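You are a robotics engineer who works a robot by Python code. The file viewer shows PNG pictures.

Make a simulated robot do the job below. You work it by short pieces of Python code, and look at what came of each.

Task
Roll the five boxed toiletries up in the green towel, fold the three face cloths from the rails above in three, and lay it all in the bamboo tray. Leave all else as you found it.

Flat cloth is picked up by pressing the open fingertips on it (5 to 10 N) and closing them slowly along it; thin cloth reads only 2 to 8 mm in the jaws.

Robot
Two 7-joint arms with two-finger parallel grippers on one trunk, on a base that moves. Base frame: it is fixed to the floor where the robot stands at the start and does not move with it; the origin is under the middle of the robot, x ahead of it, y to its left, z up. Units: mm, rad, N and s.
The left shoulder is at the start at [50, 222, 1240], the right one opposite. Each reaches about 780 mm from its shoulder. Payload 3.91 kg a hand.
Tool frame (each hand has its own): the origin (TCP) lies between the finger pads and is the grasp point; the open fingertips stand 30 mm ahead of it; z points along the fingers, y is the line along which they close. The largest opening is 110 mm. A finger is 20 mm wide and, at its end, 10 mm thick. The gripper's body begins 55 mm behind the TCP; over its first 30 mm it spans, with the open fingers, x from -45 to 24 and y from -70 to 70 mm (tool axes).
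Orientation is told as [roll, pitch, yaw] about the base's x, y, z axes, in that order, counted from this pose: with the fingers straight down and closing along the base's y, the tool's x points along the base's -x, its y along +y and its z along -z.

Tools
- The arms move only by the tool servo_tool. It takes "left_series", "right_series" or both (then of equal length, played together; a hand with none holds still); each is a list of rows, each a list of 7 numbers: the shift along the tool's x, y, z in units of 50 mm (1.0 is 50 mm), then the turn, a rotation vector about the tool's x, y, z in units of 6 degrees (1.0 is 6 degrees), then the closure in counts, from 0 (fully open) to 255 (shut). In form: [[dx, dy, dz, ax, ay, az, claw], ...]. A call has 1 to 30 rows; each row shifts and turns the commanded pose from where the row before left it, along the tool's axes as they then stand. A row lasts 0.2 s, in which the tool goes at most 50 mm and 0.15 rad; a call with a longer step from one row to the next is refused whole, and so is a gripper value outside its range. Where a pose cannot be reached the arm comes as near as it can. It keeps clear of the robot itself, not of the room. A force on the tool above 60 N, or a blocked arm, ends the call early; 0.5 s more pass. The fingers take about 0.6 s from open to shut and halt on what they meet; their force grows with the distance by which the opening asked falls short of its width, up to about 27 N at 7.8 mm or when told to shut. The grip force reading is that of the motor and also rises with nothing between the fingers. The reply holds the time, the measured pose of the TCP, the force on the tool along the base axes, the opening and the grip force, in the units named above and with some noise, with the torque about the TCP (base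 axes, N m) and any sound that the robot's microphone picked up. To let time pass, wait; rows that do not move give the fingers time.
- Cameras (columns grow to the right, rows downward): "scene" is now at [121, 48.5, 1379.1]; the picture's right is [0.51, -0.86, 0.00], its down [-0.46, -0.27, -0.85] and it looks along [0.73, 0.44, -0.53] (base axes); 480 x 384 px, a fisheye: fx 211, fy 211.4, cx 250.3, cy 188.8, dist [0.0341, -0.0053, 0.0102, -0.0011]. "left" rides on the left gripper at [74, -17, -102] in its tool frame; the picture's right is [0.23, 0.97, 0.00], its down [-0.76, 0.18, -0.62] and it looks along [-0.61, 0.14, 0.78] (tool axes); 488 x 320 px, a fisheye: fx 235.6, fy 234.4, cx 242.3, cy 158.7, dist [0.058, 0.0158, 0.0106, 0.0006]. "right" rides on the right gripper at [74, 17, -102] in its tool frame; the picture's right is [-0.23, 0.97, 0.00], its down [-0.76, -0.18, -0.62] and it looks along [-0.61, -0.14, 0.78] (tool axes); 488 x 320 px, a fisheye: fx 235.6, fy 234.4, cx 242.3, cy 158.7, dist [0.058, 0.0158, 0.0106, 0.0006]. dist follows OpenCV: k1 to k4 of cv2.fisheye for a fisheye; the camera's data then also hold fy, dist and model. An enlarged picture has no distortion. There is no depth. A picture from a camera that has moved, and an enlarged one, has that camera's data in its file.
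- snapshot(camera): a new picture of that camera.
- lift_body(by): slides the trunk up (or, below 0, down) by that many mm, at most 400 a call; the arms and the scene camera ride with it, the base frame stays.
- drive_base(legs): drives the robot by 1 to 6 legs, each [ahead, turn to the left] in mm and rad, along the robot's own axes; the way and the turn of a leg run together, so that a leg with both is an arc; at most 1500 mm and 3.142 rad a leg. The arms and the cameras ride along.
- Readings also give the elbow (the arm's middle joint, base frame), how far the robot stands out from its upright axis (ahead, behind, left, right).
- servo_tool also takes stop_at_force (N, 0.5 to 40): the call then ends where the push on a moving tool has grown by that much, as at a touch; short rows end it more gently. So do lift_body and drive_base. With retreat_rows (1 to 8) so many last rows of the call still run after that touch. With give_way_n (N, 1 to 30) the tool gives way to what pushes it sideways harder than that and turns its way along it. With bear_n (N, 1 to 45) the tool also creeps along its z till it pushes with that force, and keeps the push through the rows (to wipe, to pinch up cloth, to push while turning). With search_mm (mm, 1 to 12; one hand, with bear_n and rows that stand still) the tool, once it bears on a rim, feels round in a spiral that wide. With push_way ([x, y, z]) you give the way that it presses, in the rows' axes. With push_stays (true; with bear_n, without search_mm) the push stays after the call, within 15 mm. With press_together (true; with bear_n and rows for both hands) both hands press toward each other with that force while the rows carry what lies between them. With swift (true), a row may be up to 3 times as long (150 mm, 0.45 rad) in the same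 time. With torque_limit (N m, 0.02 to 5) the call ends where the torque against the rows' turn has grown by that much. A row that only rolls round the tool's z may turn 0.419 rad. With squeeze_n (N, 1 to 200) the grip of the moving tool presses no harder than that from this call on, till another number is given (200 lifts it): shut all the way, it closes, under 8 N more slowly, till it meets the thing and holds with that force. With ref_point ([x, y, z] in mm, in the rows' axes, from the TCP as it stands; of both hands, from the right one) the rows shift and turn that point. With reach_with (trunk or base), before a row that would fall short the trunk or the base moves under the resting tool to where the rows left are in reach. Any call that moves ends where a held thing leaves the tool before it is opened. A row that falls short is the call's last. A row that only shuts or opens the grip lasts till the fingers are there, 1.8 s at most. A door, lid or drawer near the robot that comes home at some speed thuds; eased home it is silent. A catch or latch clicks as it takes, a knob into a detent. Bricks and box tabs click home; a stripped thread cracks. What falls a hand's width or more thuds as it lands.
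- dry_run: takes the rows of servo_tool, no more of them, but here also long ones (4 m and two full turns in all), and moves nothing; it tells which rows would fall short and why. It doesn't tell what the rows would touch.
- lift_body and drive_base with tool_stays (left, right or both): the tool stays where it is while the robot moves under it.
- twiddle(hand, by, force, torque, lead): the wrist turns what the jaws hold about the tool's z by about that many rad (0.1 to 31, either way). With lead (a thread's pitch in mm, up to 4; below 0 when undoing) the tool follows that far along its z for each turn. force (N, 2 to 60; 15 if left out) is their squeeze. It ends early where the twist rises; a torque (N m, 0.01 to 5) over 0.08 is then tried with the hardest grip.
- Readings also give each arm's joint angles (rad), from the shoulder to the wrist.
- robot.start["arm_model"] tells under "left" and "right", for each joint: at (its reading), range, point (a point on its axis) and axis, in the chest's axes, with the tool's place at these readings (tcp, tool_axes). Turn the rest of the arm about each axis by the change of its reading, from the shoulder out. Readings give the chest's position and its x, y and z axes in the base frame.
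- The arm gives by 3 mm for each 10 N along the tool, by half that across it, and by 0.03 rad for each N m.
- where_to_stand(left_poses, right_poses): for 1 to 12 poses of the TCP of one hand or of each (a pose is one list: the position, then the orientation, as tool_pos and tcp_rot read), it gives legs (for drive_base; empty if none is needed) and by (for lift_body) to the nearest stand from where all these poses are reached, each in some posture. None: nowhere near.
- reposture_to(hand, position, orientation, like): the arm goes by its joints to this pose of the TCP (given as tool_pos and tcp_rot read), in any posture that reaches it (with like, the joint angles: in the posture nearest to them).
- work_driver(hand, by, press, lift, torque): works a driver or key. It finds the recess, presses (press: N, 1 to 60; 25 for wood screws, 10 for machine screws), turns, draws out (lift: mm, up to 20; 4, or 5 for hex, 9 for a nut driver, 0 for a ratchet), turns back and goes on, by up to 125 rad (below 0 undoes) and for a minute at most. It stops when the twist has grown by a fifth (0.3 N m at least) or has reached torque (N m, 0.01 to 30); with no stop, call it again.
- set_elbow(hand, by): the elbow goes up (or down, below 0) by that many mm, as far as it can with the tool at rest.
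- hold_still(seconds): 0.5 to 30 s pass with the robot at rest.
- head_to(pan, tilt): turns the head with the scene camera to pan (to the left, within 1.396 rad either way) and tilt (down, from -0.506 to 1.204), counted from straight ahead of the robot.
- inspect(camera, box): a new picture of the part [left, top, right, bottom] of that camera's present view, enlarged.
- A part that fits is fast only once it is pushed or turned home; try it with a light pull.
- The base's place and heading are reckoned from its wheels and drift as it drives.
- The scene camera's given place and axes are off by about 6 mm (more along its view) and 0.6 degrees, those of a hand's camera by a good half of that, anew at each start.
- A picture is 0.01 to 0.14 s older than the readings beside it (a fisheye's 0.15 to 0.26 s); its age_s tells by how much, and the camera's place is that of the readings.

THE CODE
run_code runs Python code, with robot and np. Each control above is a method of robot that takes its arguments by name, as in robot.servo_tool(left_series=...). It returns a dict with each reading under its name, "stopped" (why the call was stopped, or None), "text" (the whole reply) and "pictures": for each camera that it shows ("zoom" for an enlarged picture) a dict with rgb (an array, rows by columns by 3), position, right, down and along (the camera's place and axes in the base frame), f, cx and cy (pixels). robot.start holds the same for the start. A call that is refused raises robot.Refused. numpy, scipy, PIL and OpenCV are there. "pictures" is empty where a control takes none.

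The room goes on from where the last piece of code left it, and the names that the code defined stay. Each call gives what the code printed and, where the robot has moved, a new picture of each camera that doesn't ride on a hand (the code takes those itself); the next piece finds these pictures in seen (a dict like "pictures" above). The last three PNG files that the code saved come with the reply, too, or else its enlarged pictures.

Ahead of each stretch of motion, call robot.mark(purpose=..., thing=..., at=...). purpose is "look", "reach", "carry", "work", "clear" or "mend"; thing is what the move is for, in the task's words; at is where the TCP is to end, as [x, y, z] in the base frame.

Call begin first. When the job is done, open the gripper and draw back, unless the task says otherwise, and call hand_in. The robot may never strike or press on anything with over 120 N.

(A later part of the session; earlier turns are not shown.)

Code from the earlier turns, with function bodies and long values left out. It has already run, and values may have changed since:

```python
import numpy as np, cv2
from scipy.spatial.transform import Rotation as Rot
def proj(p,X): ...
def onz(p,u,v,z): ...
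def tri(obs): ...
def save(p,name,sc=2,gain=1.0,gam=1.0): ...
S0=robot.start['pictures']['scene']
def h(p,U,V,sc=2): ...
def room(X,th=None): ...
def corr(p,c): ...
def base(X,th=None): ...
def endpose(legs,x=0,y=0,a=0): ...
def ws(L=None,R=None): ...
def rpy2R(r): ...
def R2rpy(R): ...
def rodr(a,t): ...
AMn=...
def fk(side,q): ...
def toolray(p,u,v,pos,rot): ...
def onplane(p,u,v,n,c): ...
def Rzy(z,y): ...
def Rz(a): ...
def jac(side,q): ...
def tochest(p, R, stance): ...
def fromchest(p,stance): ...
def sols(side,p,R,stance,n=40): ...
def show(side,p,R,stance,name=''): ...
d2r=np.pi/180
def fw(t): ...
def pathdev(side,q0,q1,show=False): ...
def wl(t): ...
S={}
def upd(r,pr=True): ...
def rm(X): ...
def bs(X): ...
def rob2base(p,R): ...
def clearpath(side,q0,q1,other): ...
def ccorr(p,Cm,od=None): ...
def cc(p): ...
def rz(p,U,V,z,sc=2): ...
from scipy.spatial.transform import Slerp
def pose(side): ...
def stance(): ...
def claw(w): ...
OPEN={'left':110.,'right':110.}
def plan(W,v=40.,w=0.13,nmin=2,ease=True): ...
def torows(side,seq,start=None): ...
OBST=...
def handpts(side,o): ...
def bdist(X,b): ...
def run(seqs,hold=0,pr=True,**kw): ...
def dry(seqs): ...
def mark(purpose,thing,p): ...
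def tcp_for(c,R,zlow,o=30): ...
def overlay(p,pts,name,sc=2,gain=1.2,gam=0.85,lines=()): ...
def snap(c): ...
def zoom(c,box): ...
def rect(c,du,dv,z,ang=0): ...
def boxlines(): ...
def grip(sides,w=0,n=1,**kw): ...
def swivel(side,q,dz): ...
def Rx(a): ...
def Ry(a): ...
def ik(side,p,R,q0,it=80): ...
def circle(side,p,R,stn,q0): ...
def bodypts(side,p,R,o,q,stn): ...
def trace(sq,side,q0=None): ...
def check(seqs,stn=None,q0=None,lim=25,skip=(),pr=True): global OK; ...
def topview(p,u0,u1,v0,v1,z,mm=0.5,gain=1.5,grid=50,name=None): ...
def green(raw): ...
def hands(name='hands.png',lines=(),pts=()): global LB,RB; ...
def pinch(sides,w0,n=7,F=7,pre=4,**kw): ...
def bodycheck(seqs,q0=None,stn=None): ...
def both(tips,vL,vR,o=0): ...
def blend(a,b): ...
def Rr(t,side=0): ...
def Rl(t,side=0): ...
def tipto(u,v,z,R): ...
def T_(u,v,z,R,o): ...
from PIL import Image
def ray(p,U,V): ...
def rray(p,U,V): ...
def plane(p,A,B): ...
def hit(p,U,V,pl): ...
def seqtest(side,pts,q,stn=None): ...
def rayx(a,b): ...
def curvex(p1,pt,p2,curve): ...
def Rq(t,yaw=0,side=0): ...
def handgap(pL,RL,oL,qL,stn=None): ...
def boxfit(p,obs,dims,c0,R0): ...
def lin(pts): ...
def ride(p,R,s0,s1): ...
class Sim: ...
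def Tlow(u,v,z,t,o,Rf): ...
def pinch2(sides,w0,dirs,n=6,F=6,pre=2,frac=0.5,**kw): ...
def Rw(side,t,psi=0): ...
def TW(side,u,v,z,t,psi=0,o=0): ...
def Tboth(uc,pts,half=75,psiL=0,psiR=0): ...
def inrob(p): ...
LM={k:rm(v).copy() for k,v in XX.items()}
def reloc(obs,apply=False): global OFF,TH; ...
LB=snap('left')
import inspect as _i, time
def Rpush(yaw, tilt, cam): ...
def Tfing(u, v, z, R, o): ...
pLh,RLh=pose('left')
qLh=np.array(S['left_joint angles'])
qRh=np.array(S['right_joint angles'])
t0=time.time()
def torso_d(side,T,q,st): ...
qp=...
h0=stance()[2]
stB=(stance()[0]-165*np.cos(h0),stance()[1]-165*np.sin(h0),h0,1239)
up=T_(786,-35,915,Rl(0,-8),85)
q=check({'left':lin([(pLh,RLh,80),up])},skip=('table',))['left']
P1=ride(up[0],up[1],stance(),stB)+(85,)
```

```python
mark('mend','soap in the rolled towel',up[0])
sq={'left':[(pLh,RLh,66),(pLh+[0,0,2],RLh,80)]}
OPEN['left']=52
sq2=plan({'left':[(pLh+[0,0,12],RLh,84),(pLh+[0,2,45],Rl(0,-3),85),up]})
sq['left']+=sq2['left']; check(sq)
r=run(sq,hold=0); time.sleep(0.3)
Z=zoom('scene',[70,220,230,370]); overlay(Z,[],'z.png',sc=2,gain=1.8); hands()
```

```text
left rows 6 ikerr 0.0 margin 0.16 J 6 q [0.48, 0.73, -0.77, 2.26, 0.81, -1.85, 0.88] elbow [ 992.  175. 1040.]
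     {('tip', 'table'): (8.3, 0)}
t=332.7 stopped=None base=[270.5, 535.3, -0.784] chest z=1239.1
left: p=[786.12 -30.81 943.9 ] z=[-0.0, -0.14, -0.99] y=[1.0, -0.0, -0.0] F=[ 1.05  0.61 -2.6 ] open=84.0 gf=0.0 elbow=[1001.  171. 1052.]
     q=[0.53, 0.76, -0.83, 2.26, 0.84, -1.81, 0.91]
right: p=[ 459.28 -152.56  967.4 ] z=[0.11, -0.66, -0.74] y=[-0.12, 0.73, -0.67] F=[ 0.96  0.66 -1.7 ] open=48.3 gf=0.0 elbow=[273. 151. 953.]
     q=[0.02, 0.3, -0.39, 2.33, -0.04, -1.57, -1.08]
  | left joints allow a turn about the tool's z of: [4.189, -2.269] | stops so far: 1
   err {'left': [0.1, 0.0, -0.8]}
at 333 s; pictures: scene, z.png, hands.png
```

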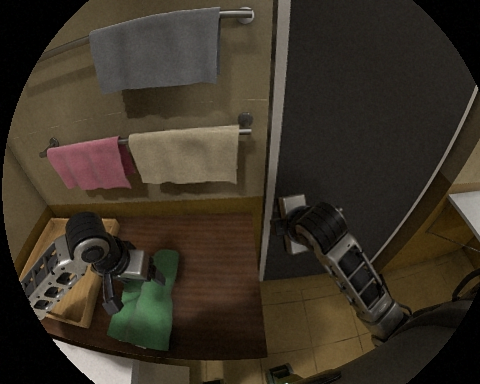

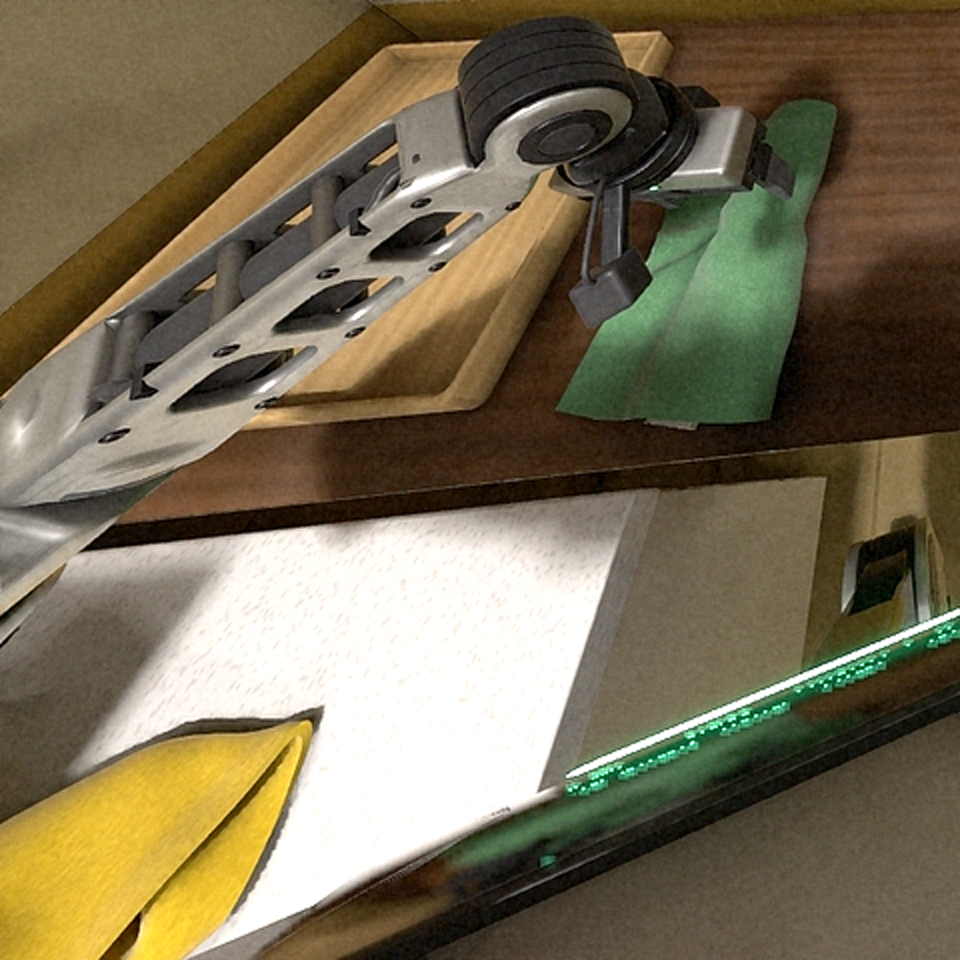

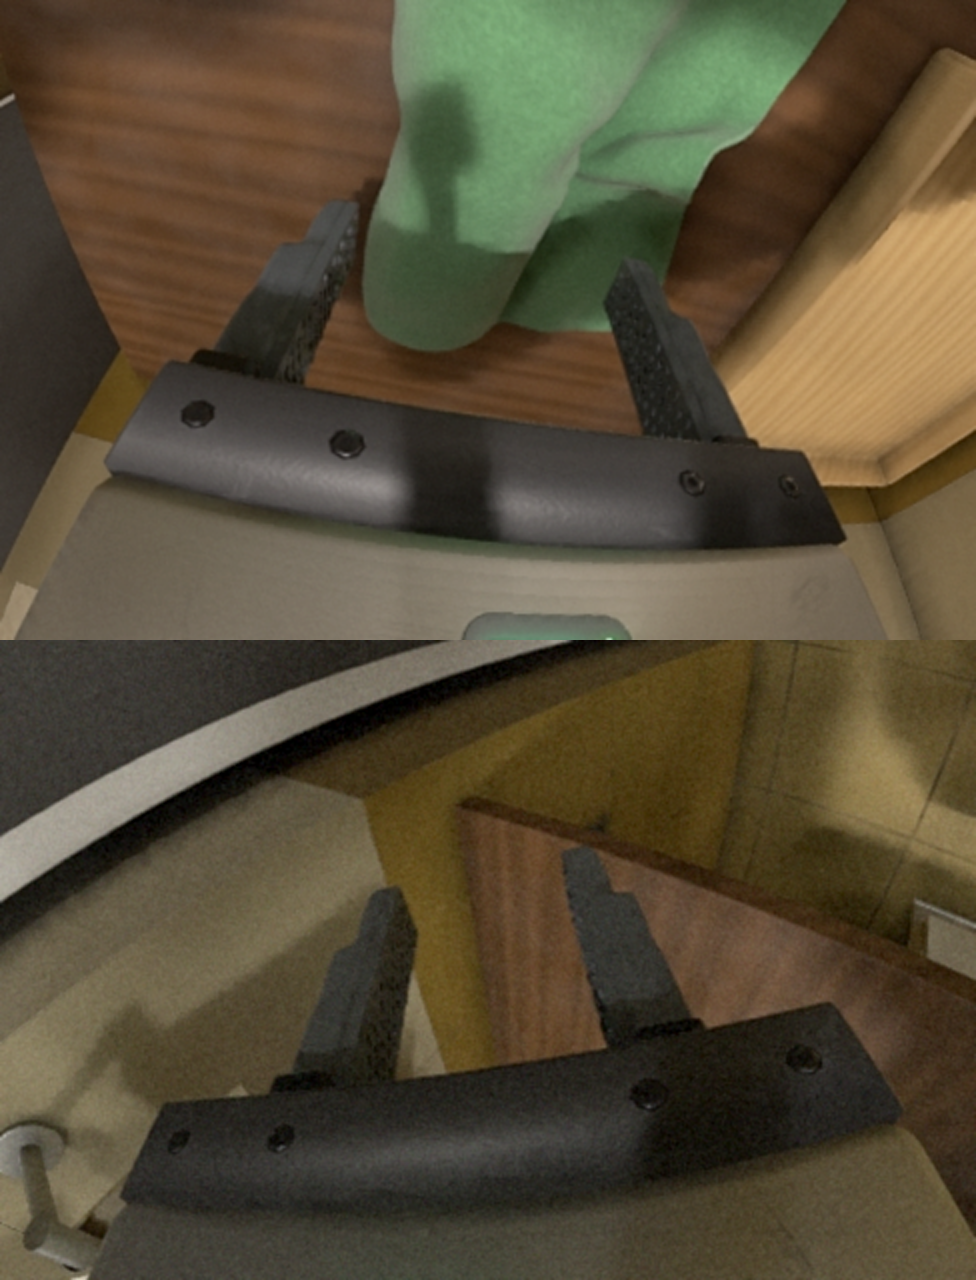

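```python
p_,R_=ride(*pose('left'),stance(),stB); mark('mend','soap in the rolled towel',p_)
r=upd(robot.drive_base(legs=[[-165,0]])); print(stance()); time.sleep(0.3)
SC=snap('scene'); overlay(SC,[LM[k] for k in('table NL','table NR','counter','rail','rail up','tray NR top','tray NL top')],'scene.png'); hands()
uv=proj(cc(SC),bs(np.array([800,40,850.])))[0]; Z=zoom('scene',[uv[0]-50,uv[1]-50,uv[0]+50,uv[1]+50]); overlay(Z,[],'z.png',sc=2,gain=1.8)
```

```text
t=334.4 stopped=None base=[157.9, 650.6, -0.782] chest z=1239.1
left: p=[759.55 129.86 944.  ] z=[-0.0, -0.14, -0.99] y=[1.0, -0.0, -0.0] F=[ 1.34  0.15 -1.5 ] open=84.0 gf=0.1 elbow=[ 975.  331. 1051.]
     q=[0.53, 0.76, -0.83, 2.26, 0.84, -1.81, 0.91]
right: p=[432.63   8.16 967.6 ] z=[0.11, -0.66, -0.74] y=[-0.12, 0.73, -0.67] F=[ 1.68  0.64 -1.8 ] open=48.3 gf=0.1 elbow=[246. 311. 953.]
     q=[0.02, 0.3, -0.39, 2.33, -0.04, -1.57, -1.08]
  | stops so far: 1
(np.float64(533.7232915953206), np.float64(435.1431890138525), np.float64(-1.4004826143902447), np.float64(1239.1))
at 334 s; pictures: scene, scene.png, hands.png, z.png
```

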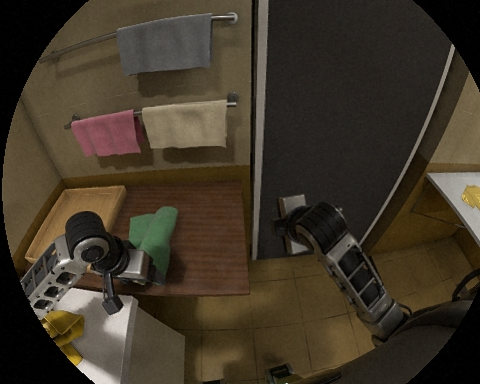

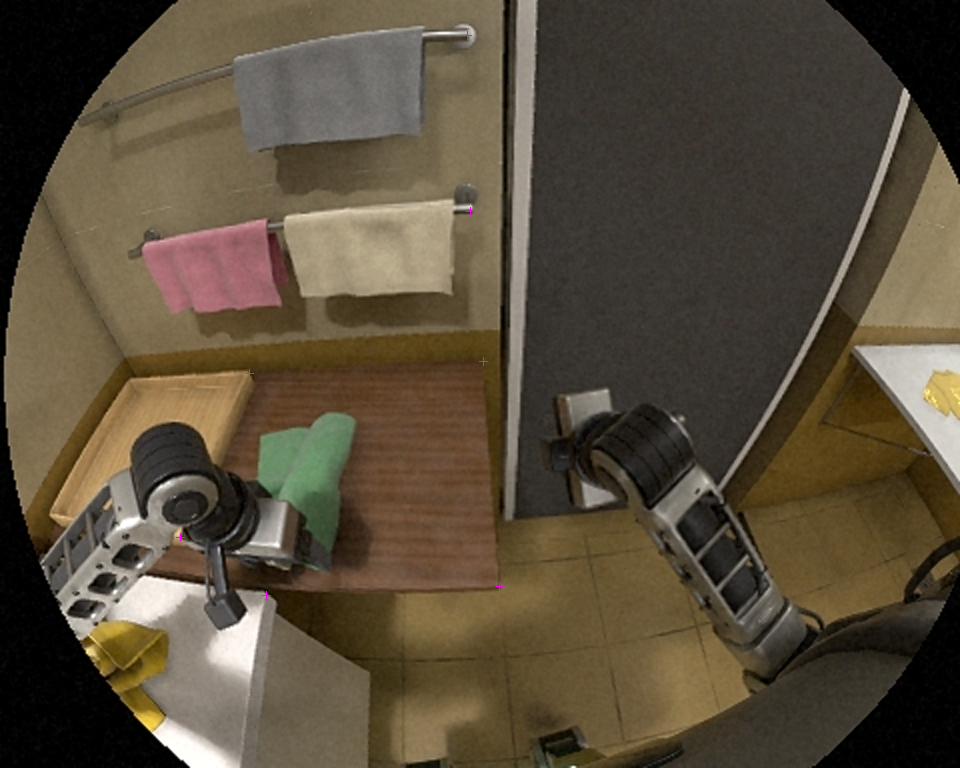

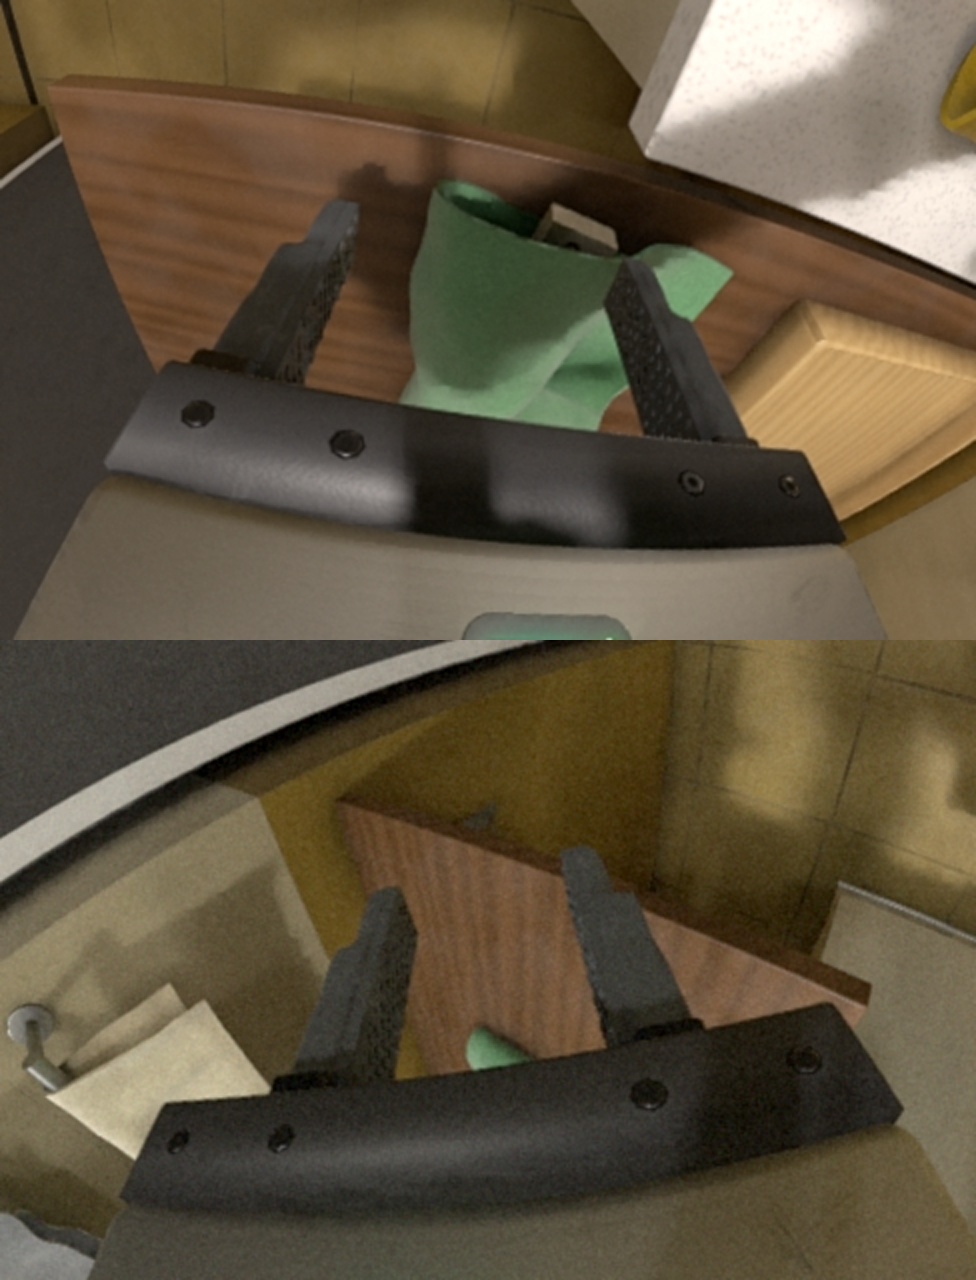

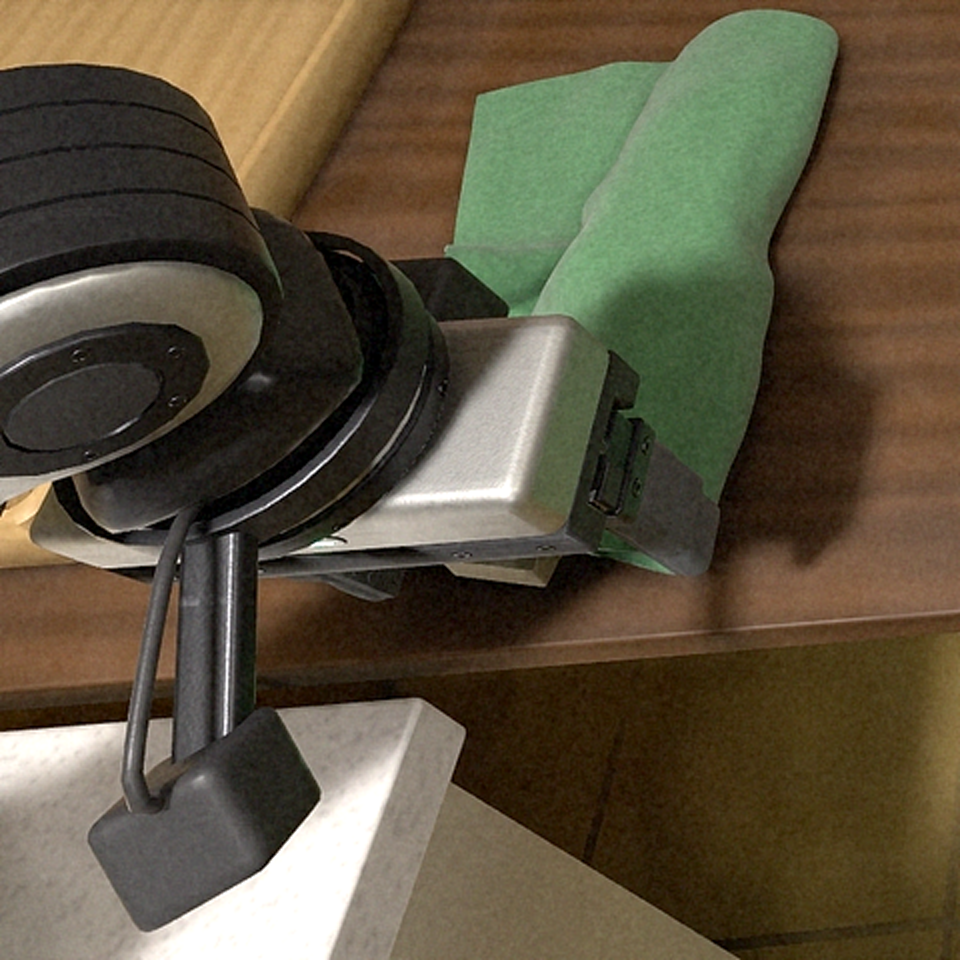

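```python
Zm=zoom('left',[200,50,380,170]); overlay(Zm,[],'z.png',sc=2,gain=2.0,gam=0.7); print(Zm['rgb'].shape)
print(rm(Zm['position']))
```

```text
(488, 488, 3)
[ 741.75  216.78 1034.5 ]
at 334 s; pictures: z.png
```

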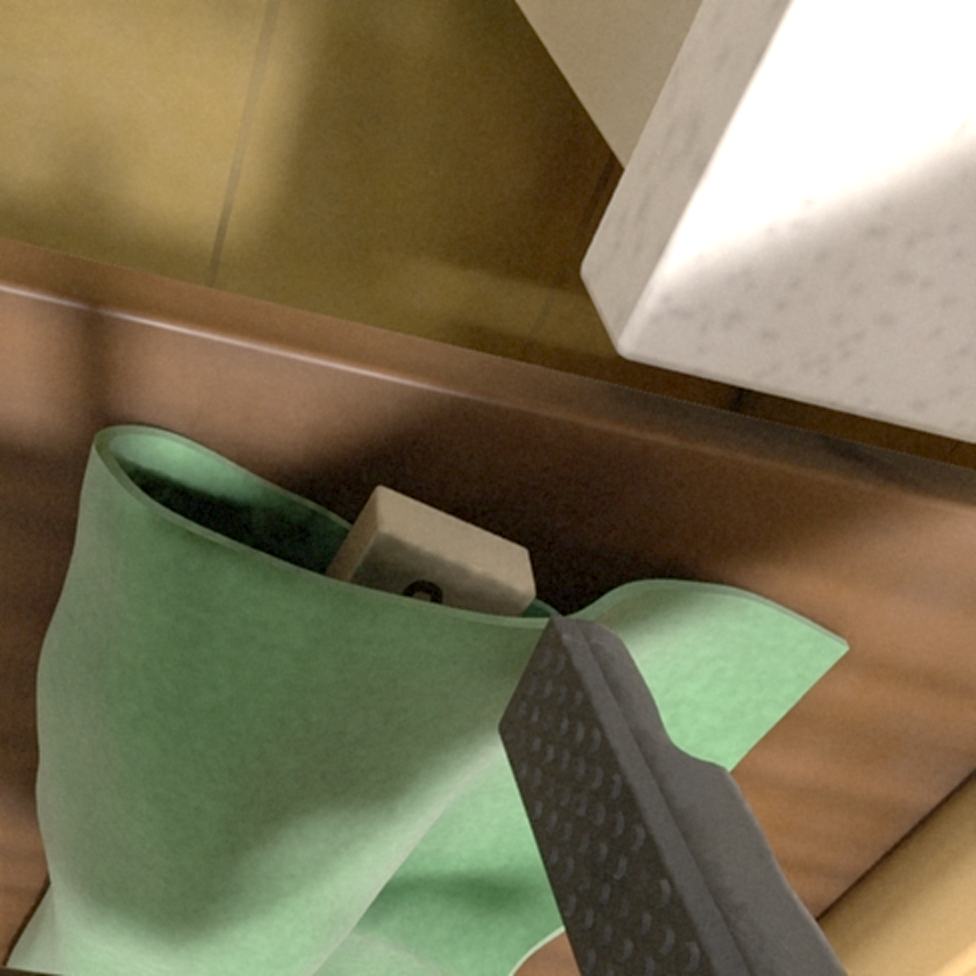

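```python
a,b=rz(Zm,379,486,834),rz(Zm,527,548,834); print(a,b,np.linalg.norm(a-b)); a2,b2=rz(Zm,381,535,846),rz(Zm,535,595,846); print(a2,b2, rz(Zm,345,582,846))
print('bottom edge',[rz(Zm,U,V,833).round() for U,V in((200,448),(280,485),(350,522),(545,602))])
print('roof edge on v=103',[ (lambda o,d:(o+d*(103-o[1])/d[1]).round())(*rray(Zm,U,V)) for U,V in((100,440),(200,533),(330,580),(430,607),(540,622))])
print('table edge',rz(Zm,300,357,830),'counter',rz(Zm,622,352,828))
SO=(a+b)/2; yaw=10; Rp_=Rpush(yaw,11,-1); ad=np.array([np.sin(yaw*d2r),np.cos(yaw*d2r)])
pre=Tfing(*(SO[:2]+ad*40),845,Rp_,110)
Rm_=Slerp([0,1],Rot.from_matrix([pose('left')[1],Rp_]))(0.6).as_matrix()
sq=plan({'left':[(np.array([805,165,950.]),Rm_,110),pre]}); check(sq); trace(sq,'left'); dry(sq)
```

```text
[795.72 101.19 834.  ] [831.29  94.29 834.  ] 36.235241725946025
[796.51  97.53 846.  ] [832.42  91.11 846.  ] [793.03  84.67 846.  ]
bottom edge [array([758., 100., 833.]), array([776.,  96., 833.]), array([793.,  91., 833.]), array([842.,  81., 833.])]
roof edge on v=103 [array([738., 103., 843.]), array([759., 103., 866.]), array([783., 103., 872.]), array([802., 103., 874.]), array([823., 103., 872.])]
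table edge [772.98 122.22 830.  ] counter [832.77 136.71 828.  ]
left rows 16 ikerr 0.0001 margin 0.05 J 4 q [-0.76, 0.57, -0.04, 2.13, 0.28, 0.09, 1.68] elbow [ 893.  607. 1045.]
     {('tip', 'counter'): (11.4, 15), ('fing', 'counter'): (11.9, 15), ('tip', 'table'): (15.9, 15), ('car', 'counter'): (21.8, 15)}
[762. 133. 945.] [0.49, 0.8, -0.79, 2.28, 0.85, -1.76, 0.93] [ 980.  344. 1053.] 0.0
[768. 139. 946.] [0.41, 0.87, -0.73, 2.33, 0.85, -1.65, 0.98] [ 992.  368. 1059.] 0.0
[774. 145. 948.] [0.3, 0.95, -0.64, 2.38, 0.86, -1.51, 1.03] [1005.  396. 1070.] 0.0
[779. 151. 949.] [0.17, 1.05, -0.56, 2.42, 0.85, -1.34, 1.09] [1017.  424. 1086.] 0.0
[785. 156. 949.] [0.02, 1.14, -0.47, 2.45, 0.83, -1.15, 1.17] [1027.  449. 1106.] 0.0
[790. 159. 950.] [-0.15, 1.22, -0.38, 2.46, 0.78, -0.95, 1.27] [1035.  468. 1130.] 0.0
[795. 162. 950.] [-0.34, 1.3, -0.27, 2.47, 0.68, -0.75, 1.41] [1040.  482. 1152.] 0.0
[799. 164. 950.] [-0.56, 1.32, -0.13, 2.46, 0.54, -0.59, 1.56] [1040.  496. 1164.] 0.0
[804. 165. 950.] [-0.74, 1.26, -0.0, 2.45, 0.43, -0.48, 1.66] [1032.  518. 1157.] 0.0
[808. 165. 949.] [-0.81, 1.14, 0.05, 2.43, 0.38, -0.4, 1.67] [1016.  544. 1140.] 0.0
[811. 164. 945.] [-0.84, 1.02, 0.05, 2.39, 0.34, -0.31, 1.68] [ 995.  566. 1121.] 0.0
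[815. 163. 939.] [-0.83, 0.9, 0.03, 2.34, 0.31, -0.21, 1.68] [ 971.  584. 1101.] 0.0
[818. 161. 930.] [-0.82, 0.79, 0.01, 2.28, 0.29, -0.11, 1.67] [ 946.  597. 1082.] 0.0
[821. 159. 921.] [-0.8, 0.68, -0.02, 2.21, 0.28, -0.01, 1.67] [ 920.  605. 1063.] 0.0
[823. 156. 913.] [-0.78, 0.61, -0.03, 2.15, 0.28, 0.06, 1.68] [ 902.  607. 1050.] 0.0
[824. 155. 910.] [-0.76, 0.57, -0.04, 2.13, 0.28, 0.09, 1.68] [ 893.  607. 1045.] 0.0
dry: every row is in reach
at 334 s; pictures: scene
```

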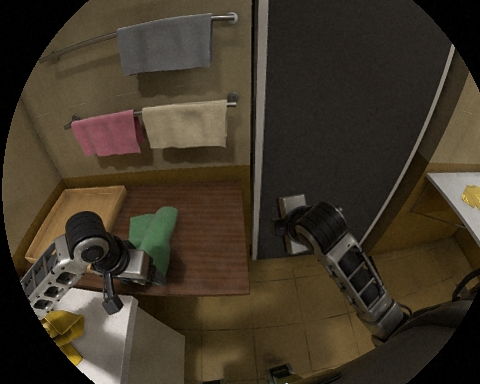

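```python
sl=Slerp([0,1],Rot.from_matrix([pose('left')[1],Rp_]))
sq=plan({'left':[(np.array([790,146,918.]),sl(0.35).as_matrix(),110),(np.array([812,152,912.]),sl(0.7).as_matrix(),110),pre]}); check(sq,lim=30); trace(sq,'left')
low=min((min(X[2] for n,X,r_ in bodypts('left',*T,qLh,stance()) if n in('tip','fing','car')),i) for i,T in enumerate(sq['left'])); print(low)
print([min(round(X[1]) for n,X,r_ in bodypts('left',*T,qLh,stance()) if n in('tip','fing','car') and X[2]<890) if any(X[2]<890 for n,X,r_ in bodypts('left',*T,qLh,stance()) if n in('tip','fing','car')) else None for T in sq['left']])
```

```text
left rows 16 ikerr 0.0001 margin 0.16 J 4 q [-0.76, 0.58, -0.05, 2.13, 0.4, 0.1, 1.57] elbow [ 896.  607. 1046.]
     {('tip', 'counter'): (11.2, 14), ('fing', 'counter'): (11.9, 15), ('tip', 'table'): (15.9, 15), ('car', 'counter'): (21.8, 15)}
[763. 132. 941.] [0.49, 0.79, -0.8, 2.27, 0.84, -1.75, 0.92] [ 980.  345. 1052.] 0.0
[768. 135. 935.] [0.4, 0.86, -0.74, 2.3, 0.83, -1.62, 0.96] [ 991.  369. 1056.] 0.0
[775. 139. 929.] [0.28, 0.94, -0.68, 2.33, 0.81, -1.46, 1.0] [1002.  397. 1065.] 0.0
[781. 142. 924.] [0.16, 1.01, -0.61, 2.34, 0.8, -1.28, 1.06] [1011.  423. 1076.] 0.0
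[786. 145. 920.] [0.03, 1.08, -0.54, 2.35, 0.77, -1.1, 1.12] [1019.  446. 1090.] 0.0
[791. 146. 918.] [-0.11, 1.13, -0.47, 2.35, 0.73, -0.92, 1.2] [1024.  465. 1104.] 0.0
[796. 148. 916.] [-0.25, 1.17, -0.39, 2.35, 0.67, -0.75, 1.3] [1026.  481. 1115.] 0.0
[801. 149. 915.] [-0.39, 1.17, -0.31, 2.33, 0.58, -0.6, 1.4] [1024.  498. 1120.] 0.0
[805. 150. 913.] [-0.52, 1.13, -0.21, 2.32, 0.5, -0.48, 1.47] [1016.  517. 1116.] 0.0
[809. 151. 913.] [-0.63, 1.05, -0.14, 2.29, 0.45, -0.37, 1.52] [1002.  538. 1106.] 0.0
[813. 152. 912.] [-0.69, 0.96, -0.09, 2.26, 0.41, -0.27, 1.53] [ 984.  558. 1093.] 0.0
[816. 153. 911.] [-0.73, 0.86, -0.07, 2.23, 0.4, -0.18, 1.54] [ 963.  575. 1080.] 0.0
[819. 154. 911.] [-0.75, 0.77, -0.05, 2.2, 0.39, -0.09, 1.55] [ 942.  588. 1068.] 0.0
[821. 154. 910.] [-0.76, 0.68, -0.05, 2.17, 0.39, 0.0, 1.56] [ 920.  599. 1057.] 0.0
[823. 155. 910.] [-0.76, 0.61, -0.05, 2.14, 0.39, 0.07, 1.56] [ 903.  604. 1049.] 0.0
[824. 155. 910.] [-0.76, 0.58, -0.05, 2.13, 0.4, 0.1, 1.57] [ 896.  607. 1046.] 0.0
(np.float64(838.4361996536136), 12)
[None, None, 147, 133, 137, 140, 141, 142, 143, 143, 142, 141, 139, 137, 135, 134]
at 334 s; pictures: none, as the robot has not moved
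```

```python
mark('mend','soap in the rolled towel',pre[0]); r=run(sq,hold=1); time.sleep(0.3); hands()
uv=proj(cc(LB),bs(np.array([800,90,850.])))[0]; print(uv); Zm=zoom('left',[uv[0]-70,uv[1]-70,uv[0]+70,uv[1]+70]); overlay(Zm,[],'z.png',sc=2,gain=2.0,gam=0.7)
SC=snap('scene'); uv=proj(cc(SC),bs(np.array([800,60,850.])))[0]; Z=zoom('scene',[uv[0]-45,uv[1]-45,uv[0]+45,uv[1]+45]); overlay(Z,[],'z2.png',sc=2,gain=1.8)
```

```text
t=336.2 stopped=stopped in row 7 (left hand): the arm was blocked (forearm on something outside); the commanded pose is now the measured one base=[157.5, 651.1, -0.782] chest z=1239.3
left: p=[786.74 145.12 919.2 ] z=[-0.27, -0.45, -0.85] y=[0.87, 0.28, -0.42] F=[ 1.55  0.62 -0.9 ] open=109.9 gf=0.0 elbow=[1021.  453. 1096.]
     q=[-0.03, 1.1, -0.51, 2.36, 0.75, -1.03, 1.16]
right: p=[432.83   8.27 967.7 ] z=[0.11, -0.66, -0.74] y=[-0.12, 0.73, -0.67] F=[ 1.47  1.04 -2.7 ] open=48.3 gf=0.1 elbow=[247. 312. 953.]
     q=[0.02, 0.3, -0.39, 2.33, -0.04, -1.57, -1.08]
  | left joints allow a turn about the tool's z of: [4.538, -2.793] | the left forearm leant on something, up to 20 N | stops so far: 2 | stopped in row 7 (left hand): the arm was blocked (forearm on something outside); the commanded pose is now the measured one
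   err {'left': [-36.8, -9.7, 9.6]}
[263.27 131.49]
at 336 s; pictures: scene, hands.png, z.png, z2.png
```

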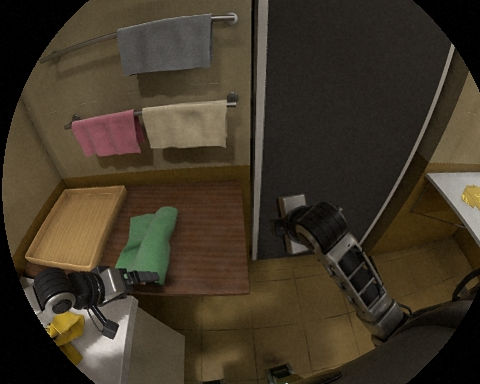

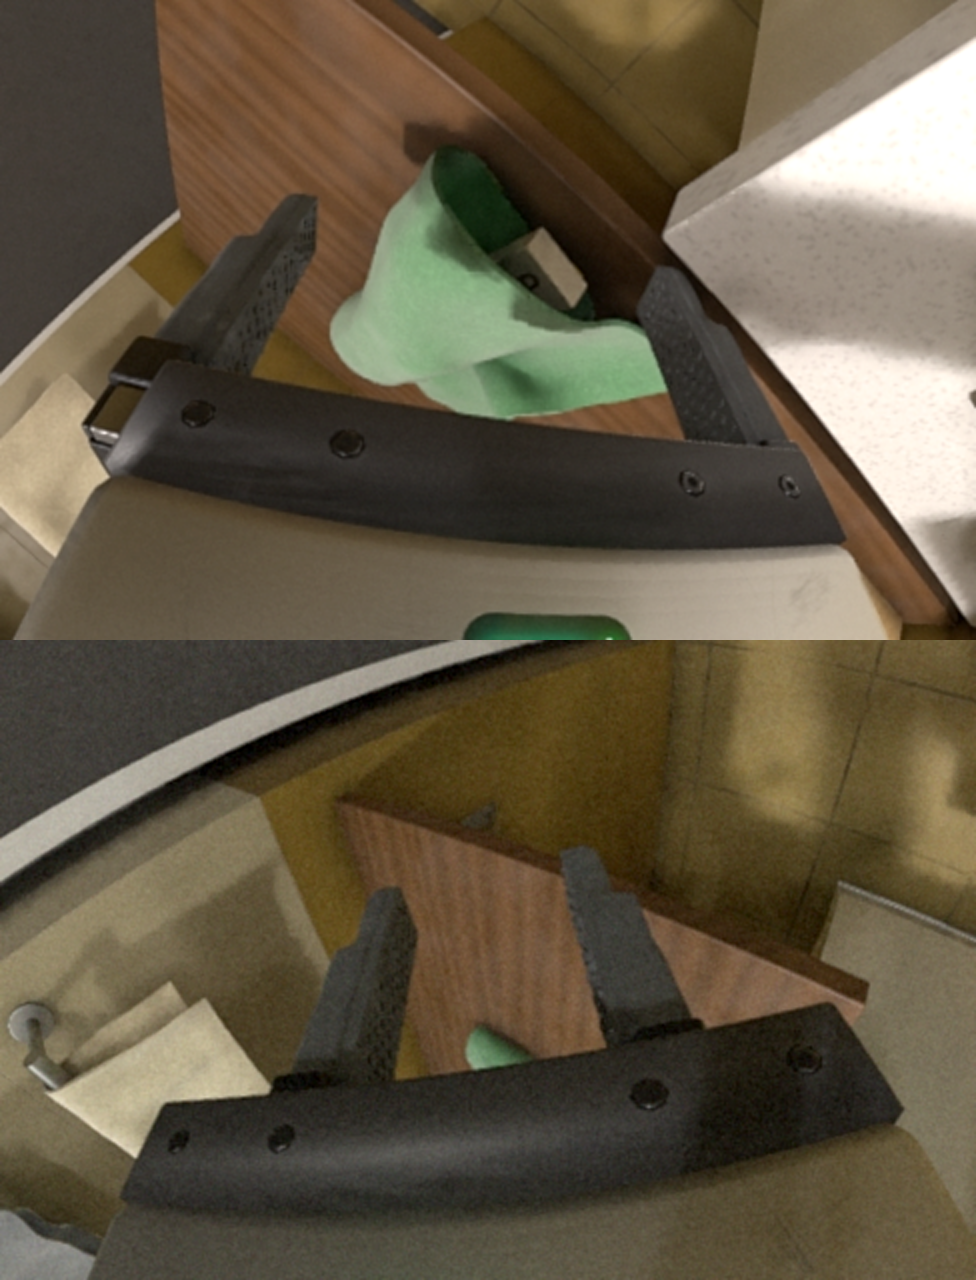

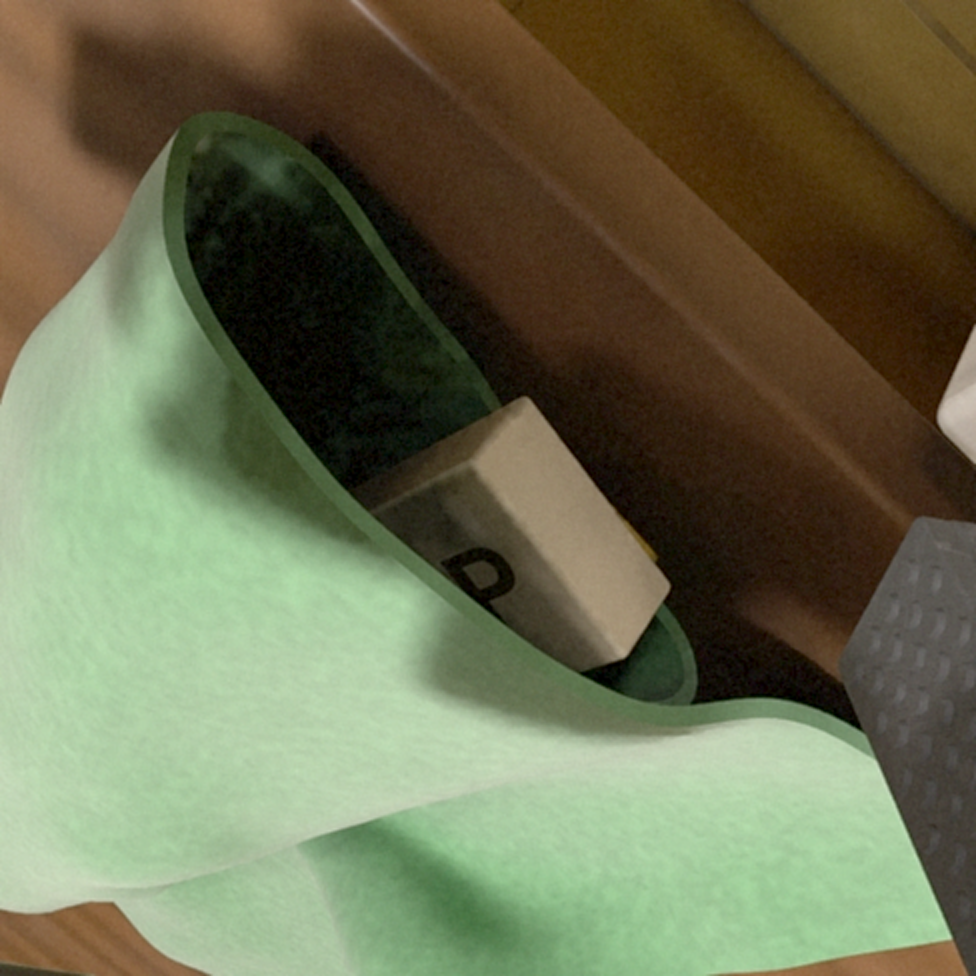

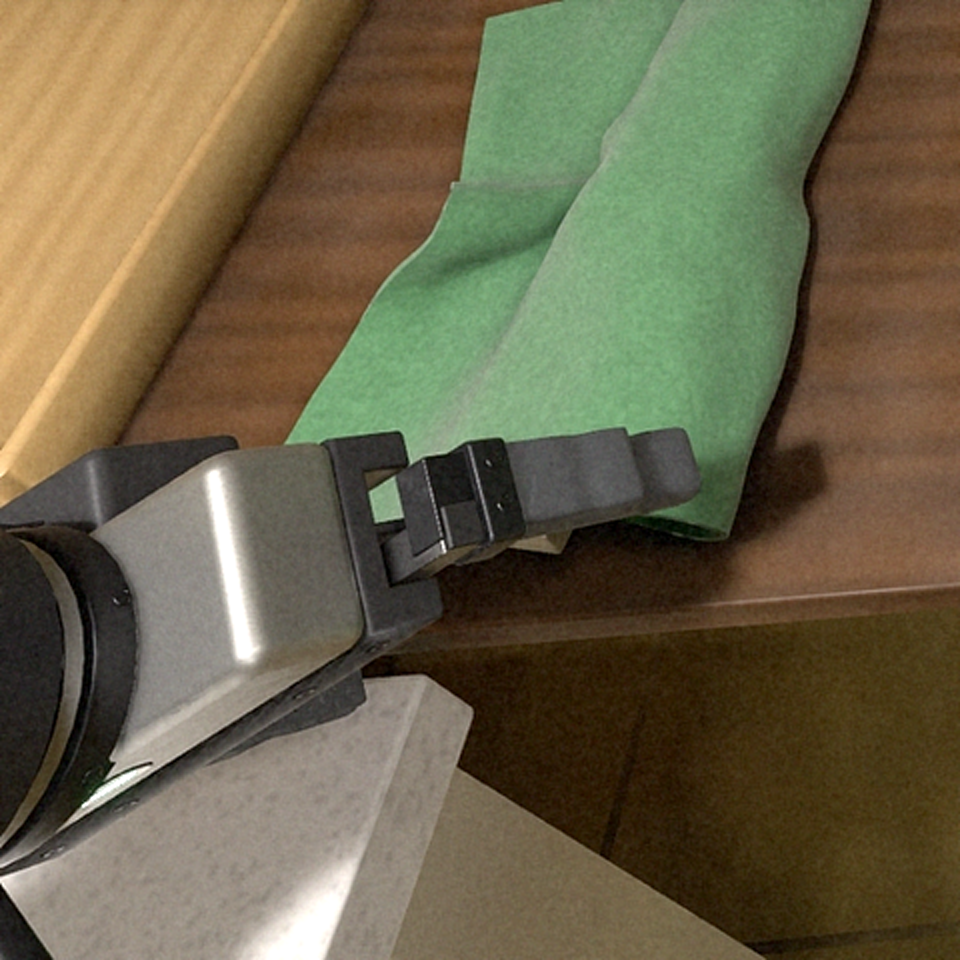

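```python
mark('look','what the left forearm touched',pose('left')[0]); r=upd(robot.head_to(pan=1.35,tilt=0.45),False); time.sleep(0.4)
SH=snap('scene'); overlay(SH,[rm(S['left_elbow'])],'scene.png',gain=1.3); print(rm(SH['position']))
```

```text
[ 637.3   390.28 1388.5 ]
at 338 s; pictures: scene, scene.png
```

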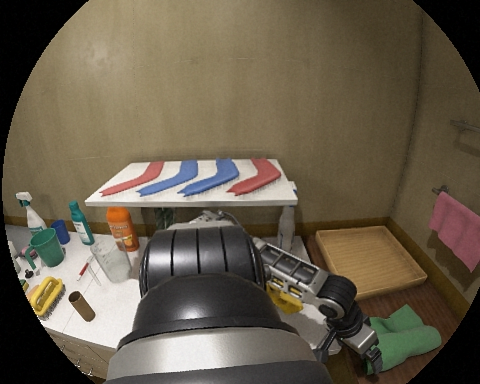

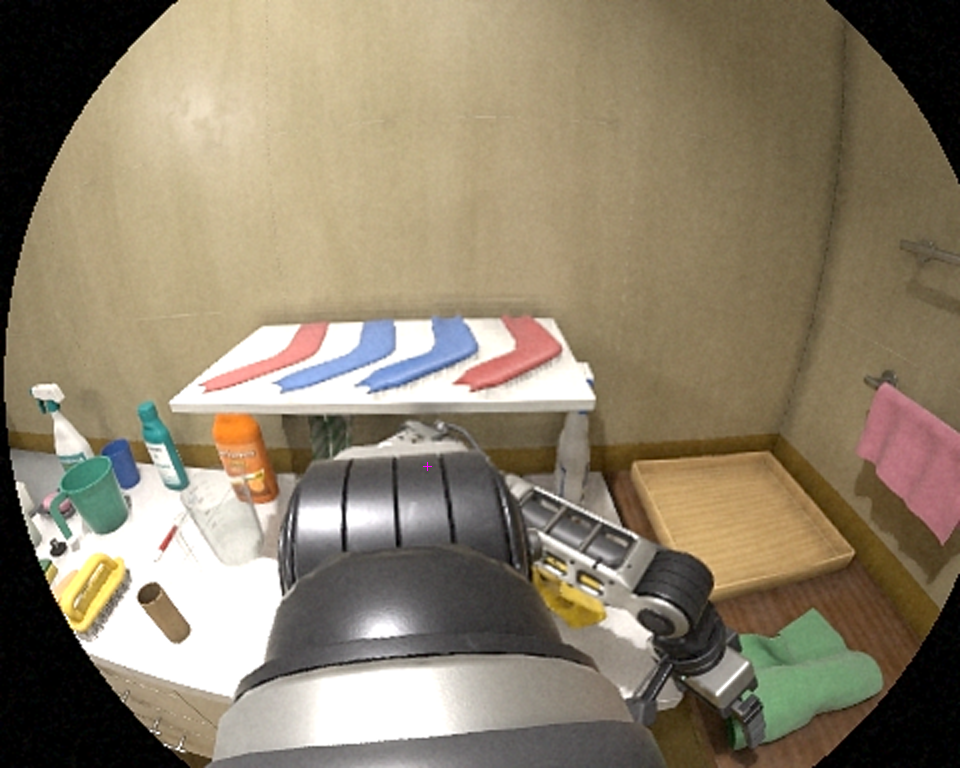

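```python
print('far wall/table corner',rz(SH,779,462,830))
for uw in (1320,1340):
    zz=[(lambda o,d:(o+d*(uw-o[0])/d[0]))(*rray(SH,U,V)) for U,V in((553,319),(265,326))]; print(uw,np.round(zz))
    z=np.mean(zz,0)[2]; print('  front',[rz(SH,U,V,z).round() for U,V in((594,397),(170,402))])
Zs_=zoom('scene',[75,130,305,260]); overlay(Zs_,[],'z.png',gain=1.0)
im0=cv2.resize(S0['rgb'][90:200,50:215],None,fx=6,fy=6,interpolation=cv2.INTER_CUBIC); Image.fromarray(im0).save('old.png')
print('glass',rz(SH,238,555,828),'tube',rz(SH,178,635,828),'orange',rz(SH,258,497,828),'spray',rz(SH,570,505,828))
```

```text
far wall/table corner [1308.98 -322.81  830.  ]
1320 [[1320.  267. 1170.]
 [1320.  782. 1170.]]
  front [array([1039.,  267., 1170.]), array([1033.,  784., 1170.])]
1340 [[1340.  263. 1163.]
 [1340.  793. 1163.]]
  front [array([1051.,  263., 1163.]), array([1045.,  795., 1163.])]
glass [1089.16  833.12  828.  ] tube [907.22 869.25 828.  ] orange [1249.35  860.16  828.  ] spray [1235.42  223.46  828.  ]
at 338 s; pictures: z.png, old.png
```

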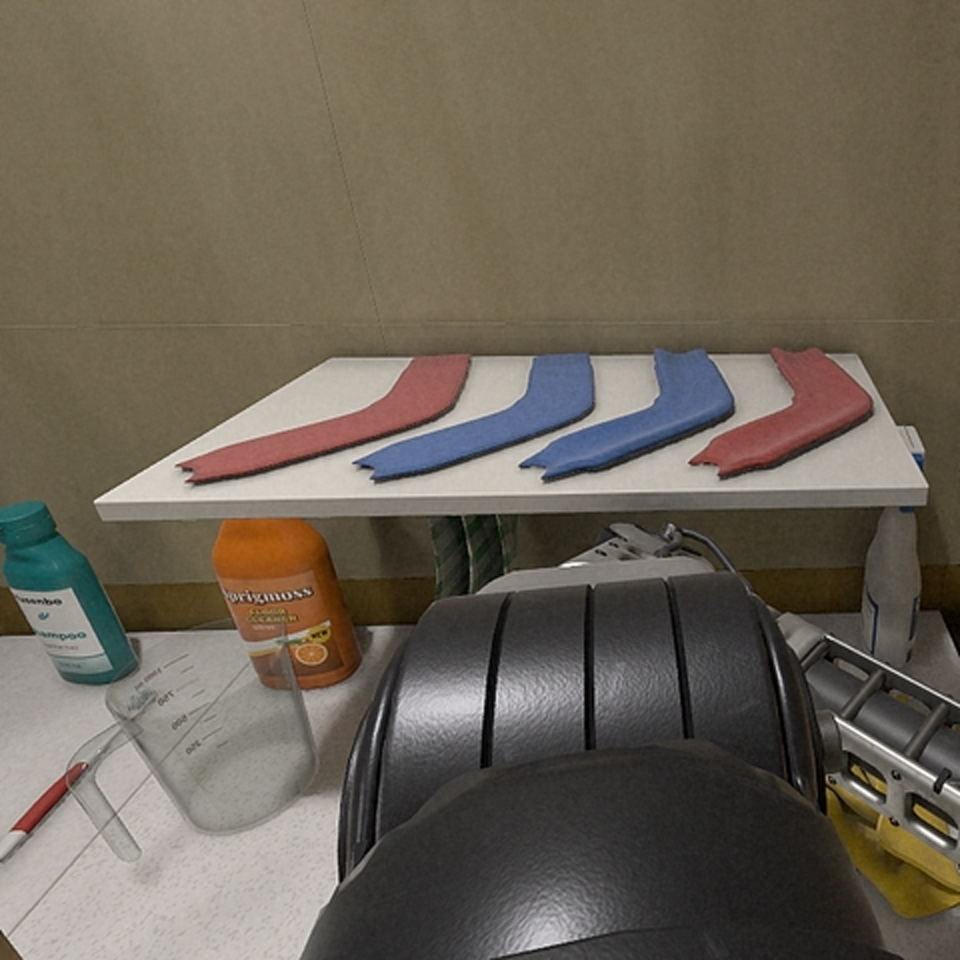

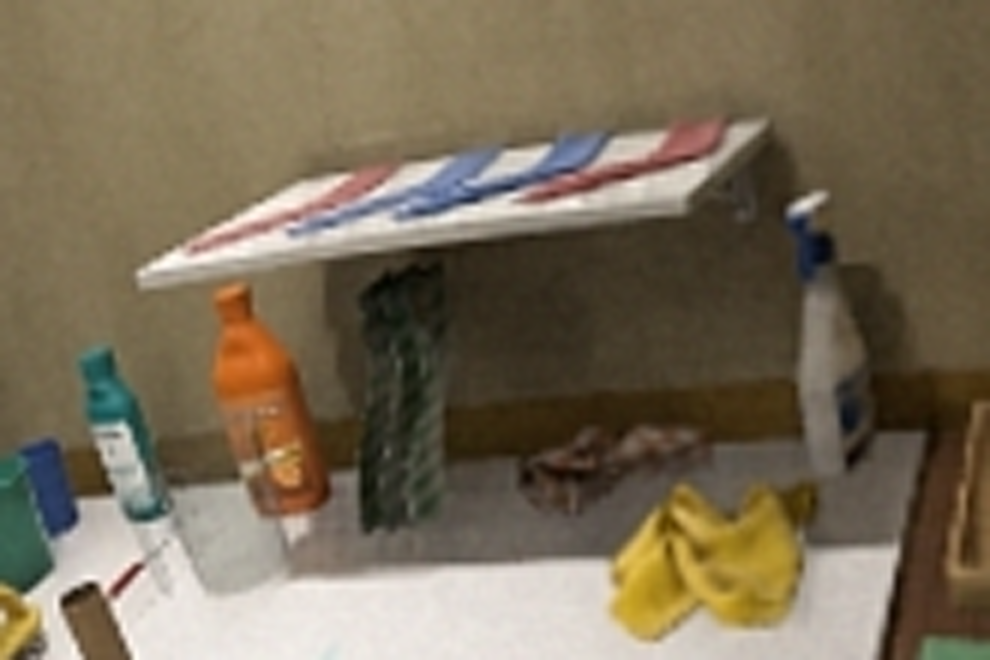

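```python
OBST['shelf']=([1030,258,1146],[1340,800,1180]); OBST['farwall']=([1312,-900,0],[1500,2000,2500])
def swivel(side,q,dz,stn=None):
    stn=stn or stance(); p,R=fk(side,q)[:2]; z0=fk(side,q)[2][3][2]; q=q.copy()
    for i in range(400):
        nv=np.linalg.svd(jac(side,q)[3])[2][-1]; g=(fk(side,q+nv*1e-3)[2][3][2]-fk(side,q)[2][3][2])
        q=q+nv*0.01*np.sign(g)*np.sign(dz)
        for _ in range(2):
            pp,RR,P,J=jac(side,q); q=q+np.linalg.pinv(J)@np.r_[(p-pp)/300,Rot.from_matrix(R@RR.T).as_rotvec()]
        if abs(fk(side,q)[2][3][2]-z0)>=abs(dz): break
    return q
qn=np.array(S['left_joint angles'])
sl=Slerp([0,1],Rot.from_matrix([pose('left')[1],Rp_]))
sq=plan({'left':[(np.array([808,153,914.]),sl(0.5).as_matrix(),110),Tfing(*(SO[:2]+ad*45),850,Rp_,110)]})
for dz in (-50,-80):
    q1=swivel('left',qn,dz); print(dz,q1.round(2),fromchest(fk('left',q1)[2][3],stance()).round()); check(sq,q0={'left':q1},lim=70,skip=('table','counter','yellow','trayN','trayL')); trace(sq,'left',q1); bodycheck(sq,{'left':q1})
```

```text
-50 [-0.2   0.88 -0.26  2.36  0.74 -1.2   0.96] [ 980.  481. 1045.]
left rows 11 ikerr 0.0001 margin 0.16 J 4 q [-0.78, 0.69, -0.09, 2.15, 1.04, 0.17, 0.97] elbow [ 921.  602. 1062.]
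     {('elbow', 'shelf'): (54.3, 1)}
[789. 146. 918.] [-0.25, 0.87, -0.22, 2.36, 0.74, -1.13, 0.97] [ 978.  490. 1046.] 0.0
[793. 147. 917.] [-0.36, 0.87, -0.15, 2.35, 0.74, -1.0, 0.98] [ 974.  511. 1050.] 0.0
[798. 149. 915.] [-0.48, 0.84, -0.07, 2.34, 0.75, -0.86, 0.99] [ 966.  534. 1052.] 0.0
[802. 151. 915.] [-0.57, 0.8, -0.01, 2.33, 0.77, -0.72, 0.98] [ 954.  554. 1053.] 0.0
[806. 152. 914.] [-0.65, 0.75, 0.03, 2.31, 0.8, -0.59, 0.97] [ 942.  571. 1054.] 0.0
[810. 154. 914.] [-0.7, 0.71, 0.04, 2.28, 0.84, -0.45, 0.95] [ 931.  585. 1054.] 0.0
[814. 155. 914.] [-0.74, 0.68, 0.04, 2.25, 0.9, -0.31, 0.94] [ 923.  595. 1056.] 0.0
[818. 157. 914.] [-0.77, 0.67, 0.02, 2.22, 0.96, -0.16, 0.93] [ 919.  601. 1058.] 0.0
[821. 158. 914.] [-0.79, 0.68, -0.03, 2.19, 1.01, -0.0, 0.93] [ 920.  603. 1061.] 0.0
[823. 159. 914.] [-0.79, 0.69, -0.07, 2.16, 1.04, 0.12, 0.96] [ 921.  602. 1062.] 0.0
[824. 160. 915.] [-0.78, 0.69, -0.09, 2.15, 1.04, 0.17, 0.97] [ 921.  602. 1062.] 0.0
  torso left {}
-80 [-0.25  0.71 -0.15  2.36  0.72 -1.31  0.82] [ 945.  492. 1014.]
left rows 11 ikerr 0.0001 margin 0.16 J 4 q [-0.79, 0.41, 0.07, 2.15, 2.06, -0.18, -0.18] elbow [ 848.  620. 1032.]
     {}
[789. 146. 918.] [-0.29, 0.7, -0.12, 2.36, 0.73, -1.25, 0.82] [ 941.  502. 1014.] 0.0
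[793. 147. 917.] [-0.38, 0.68, -0.04, 2.35, 0.75, -1.14, 0.82] [ 933.  523. 1016.] 0.0
[798. 149. 915.] [-0.48, 0.64, 0.03, 2.34, 0.78, -1.0, 0.8] [ 921.  545. 1018.] 0.0
[802. 151. 915.] [-0.56, 0.59, 0.08, 2.33, 0.83, -0.87, 0.78] [ 907.  565. 1020.] 0.0
[806. 152. 914.] [-0.63, 0.55, 0.11, 2.31, 0.89, -0.75, 0.74] [ 893.  581. 1023.] 0.0
[810. 154. 914.] [-0.68, 0.51, 0.13, 2.28, 0.97, -0.62, 0.7] [ 881.  594. 1026.] 0.0
[814. 155. 914.] [-0.72, 0.48, 0.13, 2.25, 1.08, -0.49, 0.65] [ 873.  604. 1029.] 0.0
[818. 157. 914.] [-0.76, 0.49, 0.11, 2.22, 1.22, -0.34, 0.57] [ 872.  611. 1035.] 0.0
[821. 158. 914.] [-0.79, 0.58, 0.03, 2.19, 1.53, -0.11, 0.37] [ 894.  611. 1049.] 0.0
[823. 159. 914.] [-0.79, 0.49, 0.04, 2.16, 2.05, -0.13, -0.15] [ 870.  617. 1040.] 0.0
[824. 160. 915.] [-0.79, 0.41, 0.07, 2.15, 2.06, -0.18, -0.18] [ 848.  620. 1032.] 0.0
  torso left {}
at 338 s; pictures: none, as the robot has not moved
```

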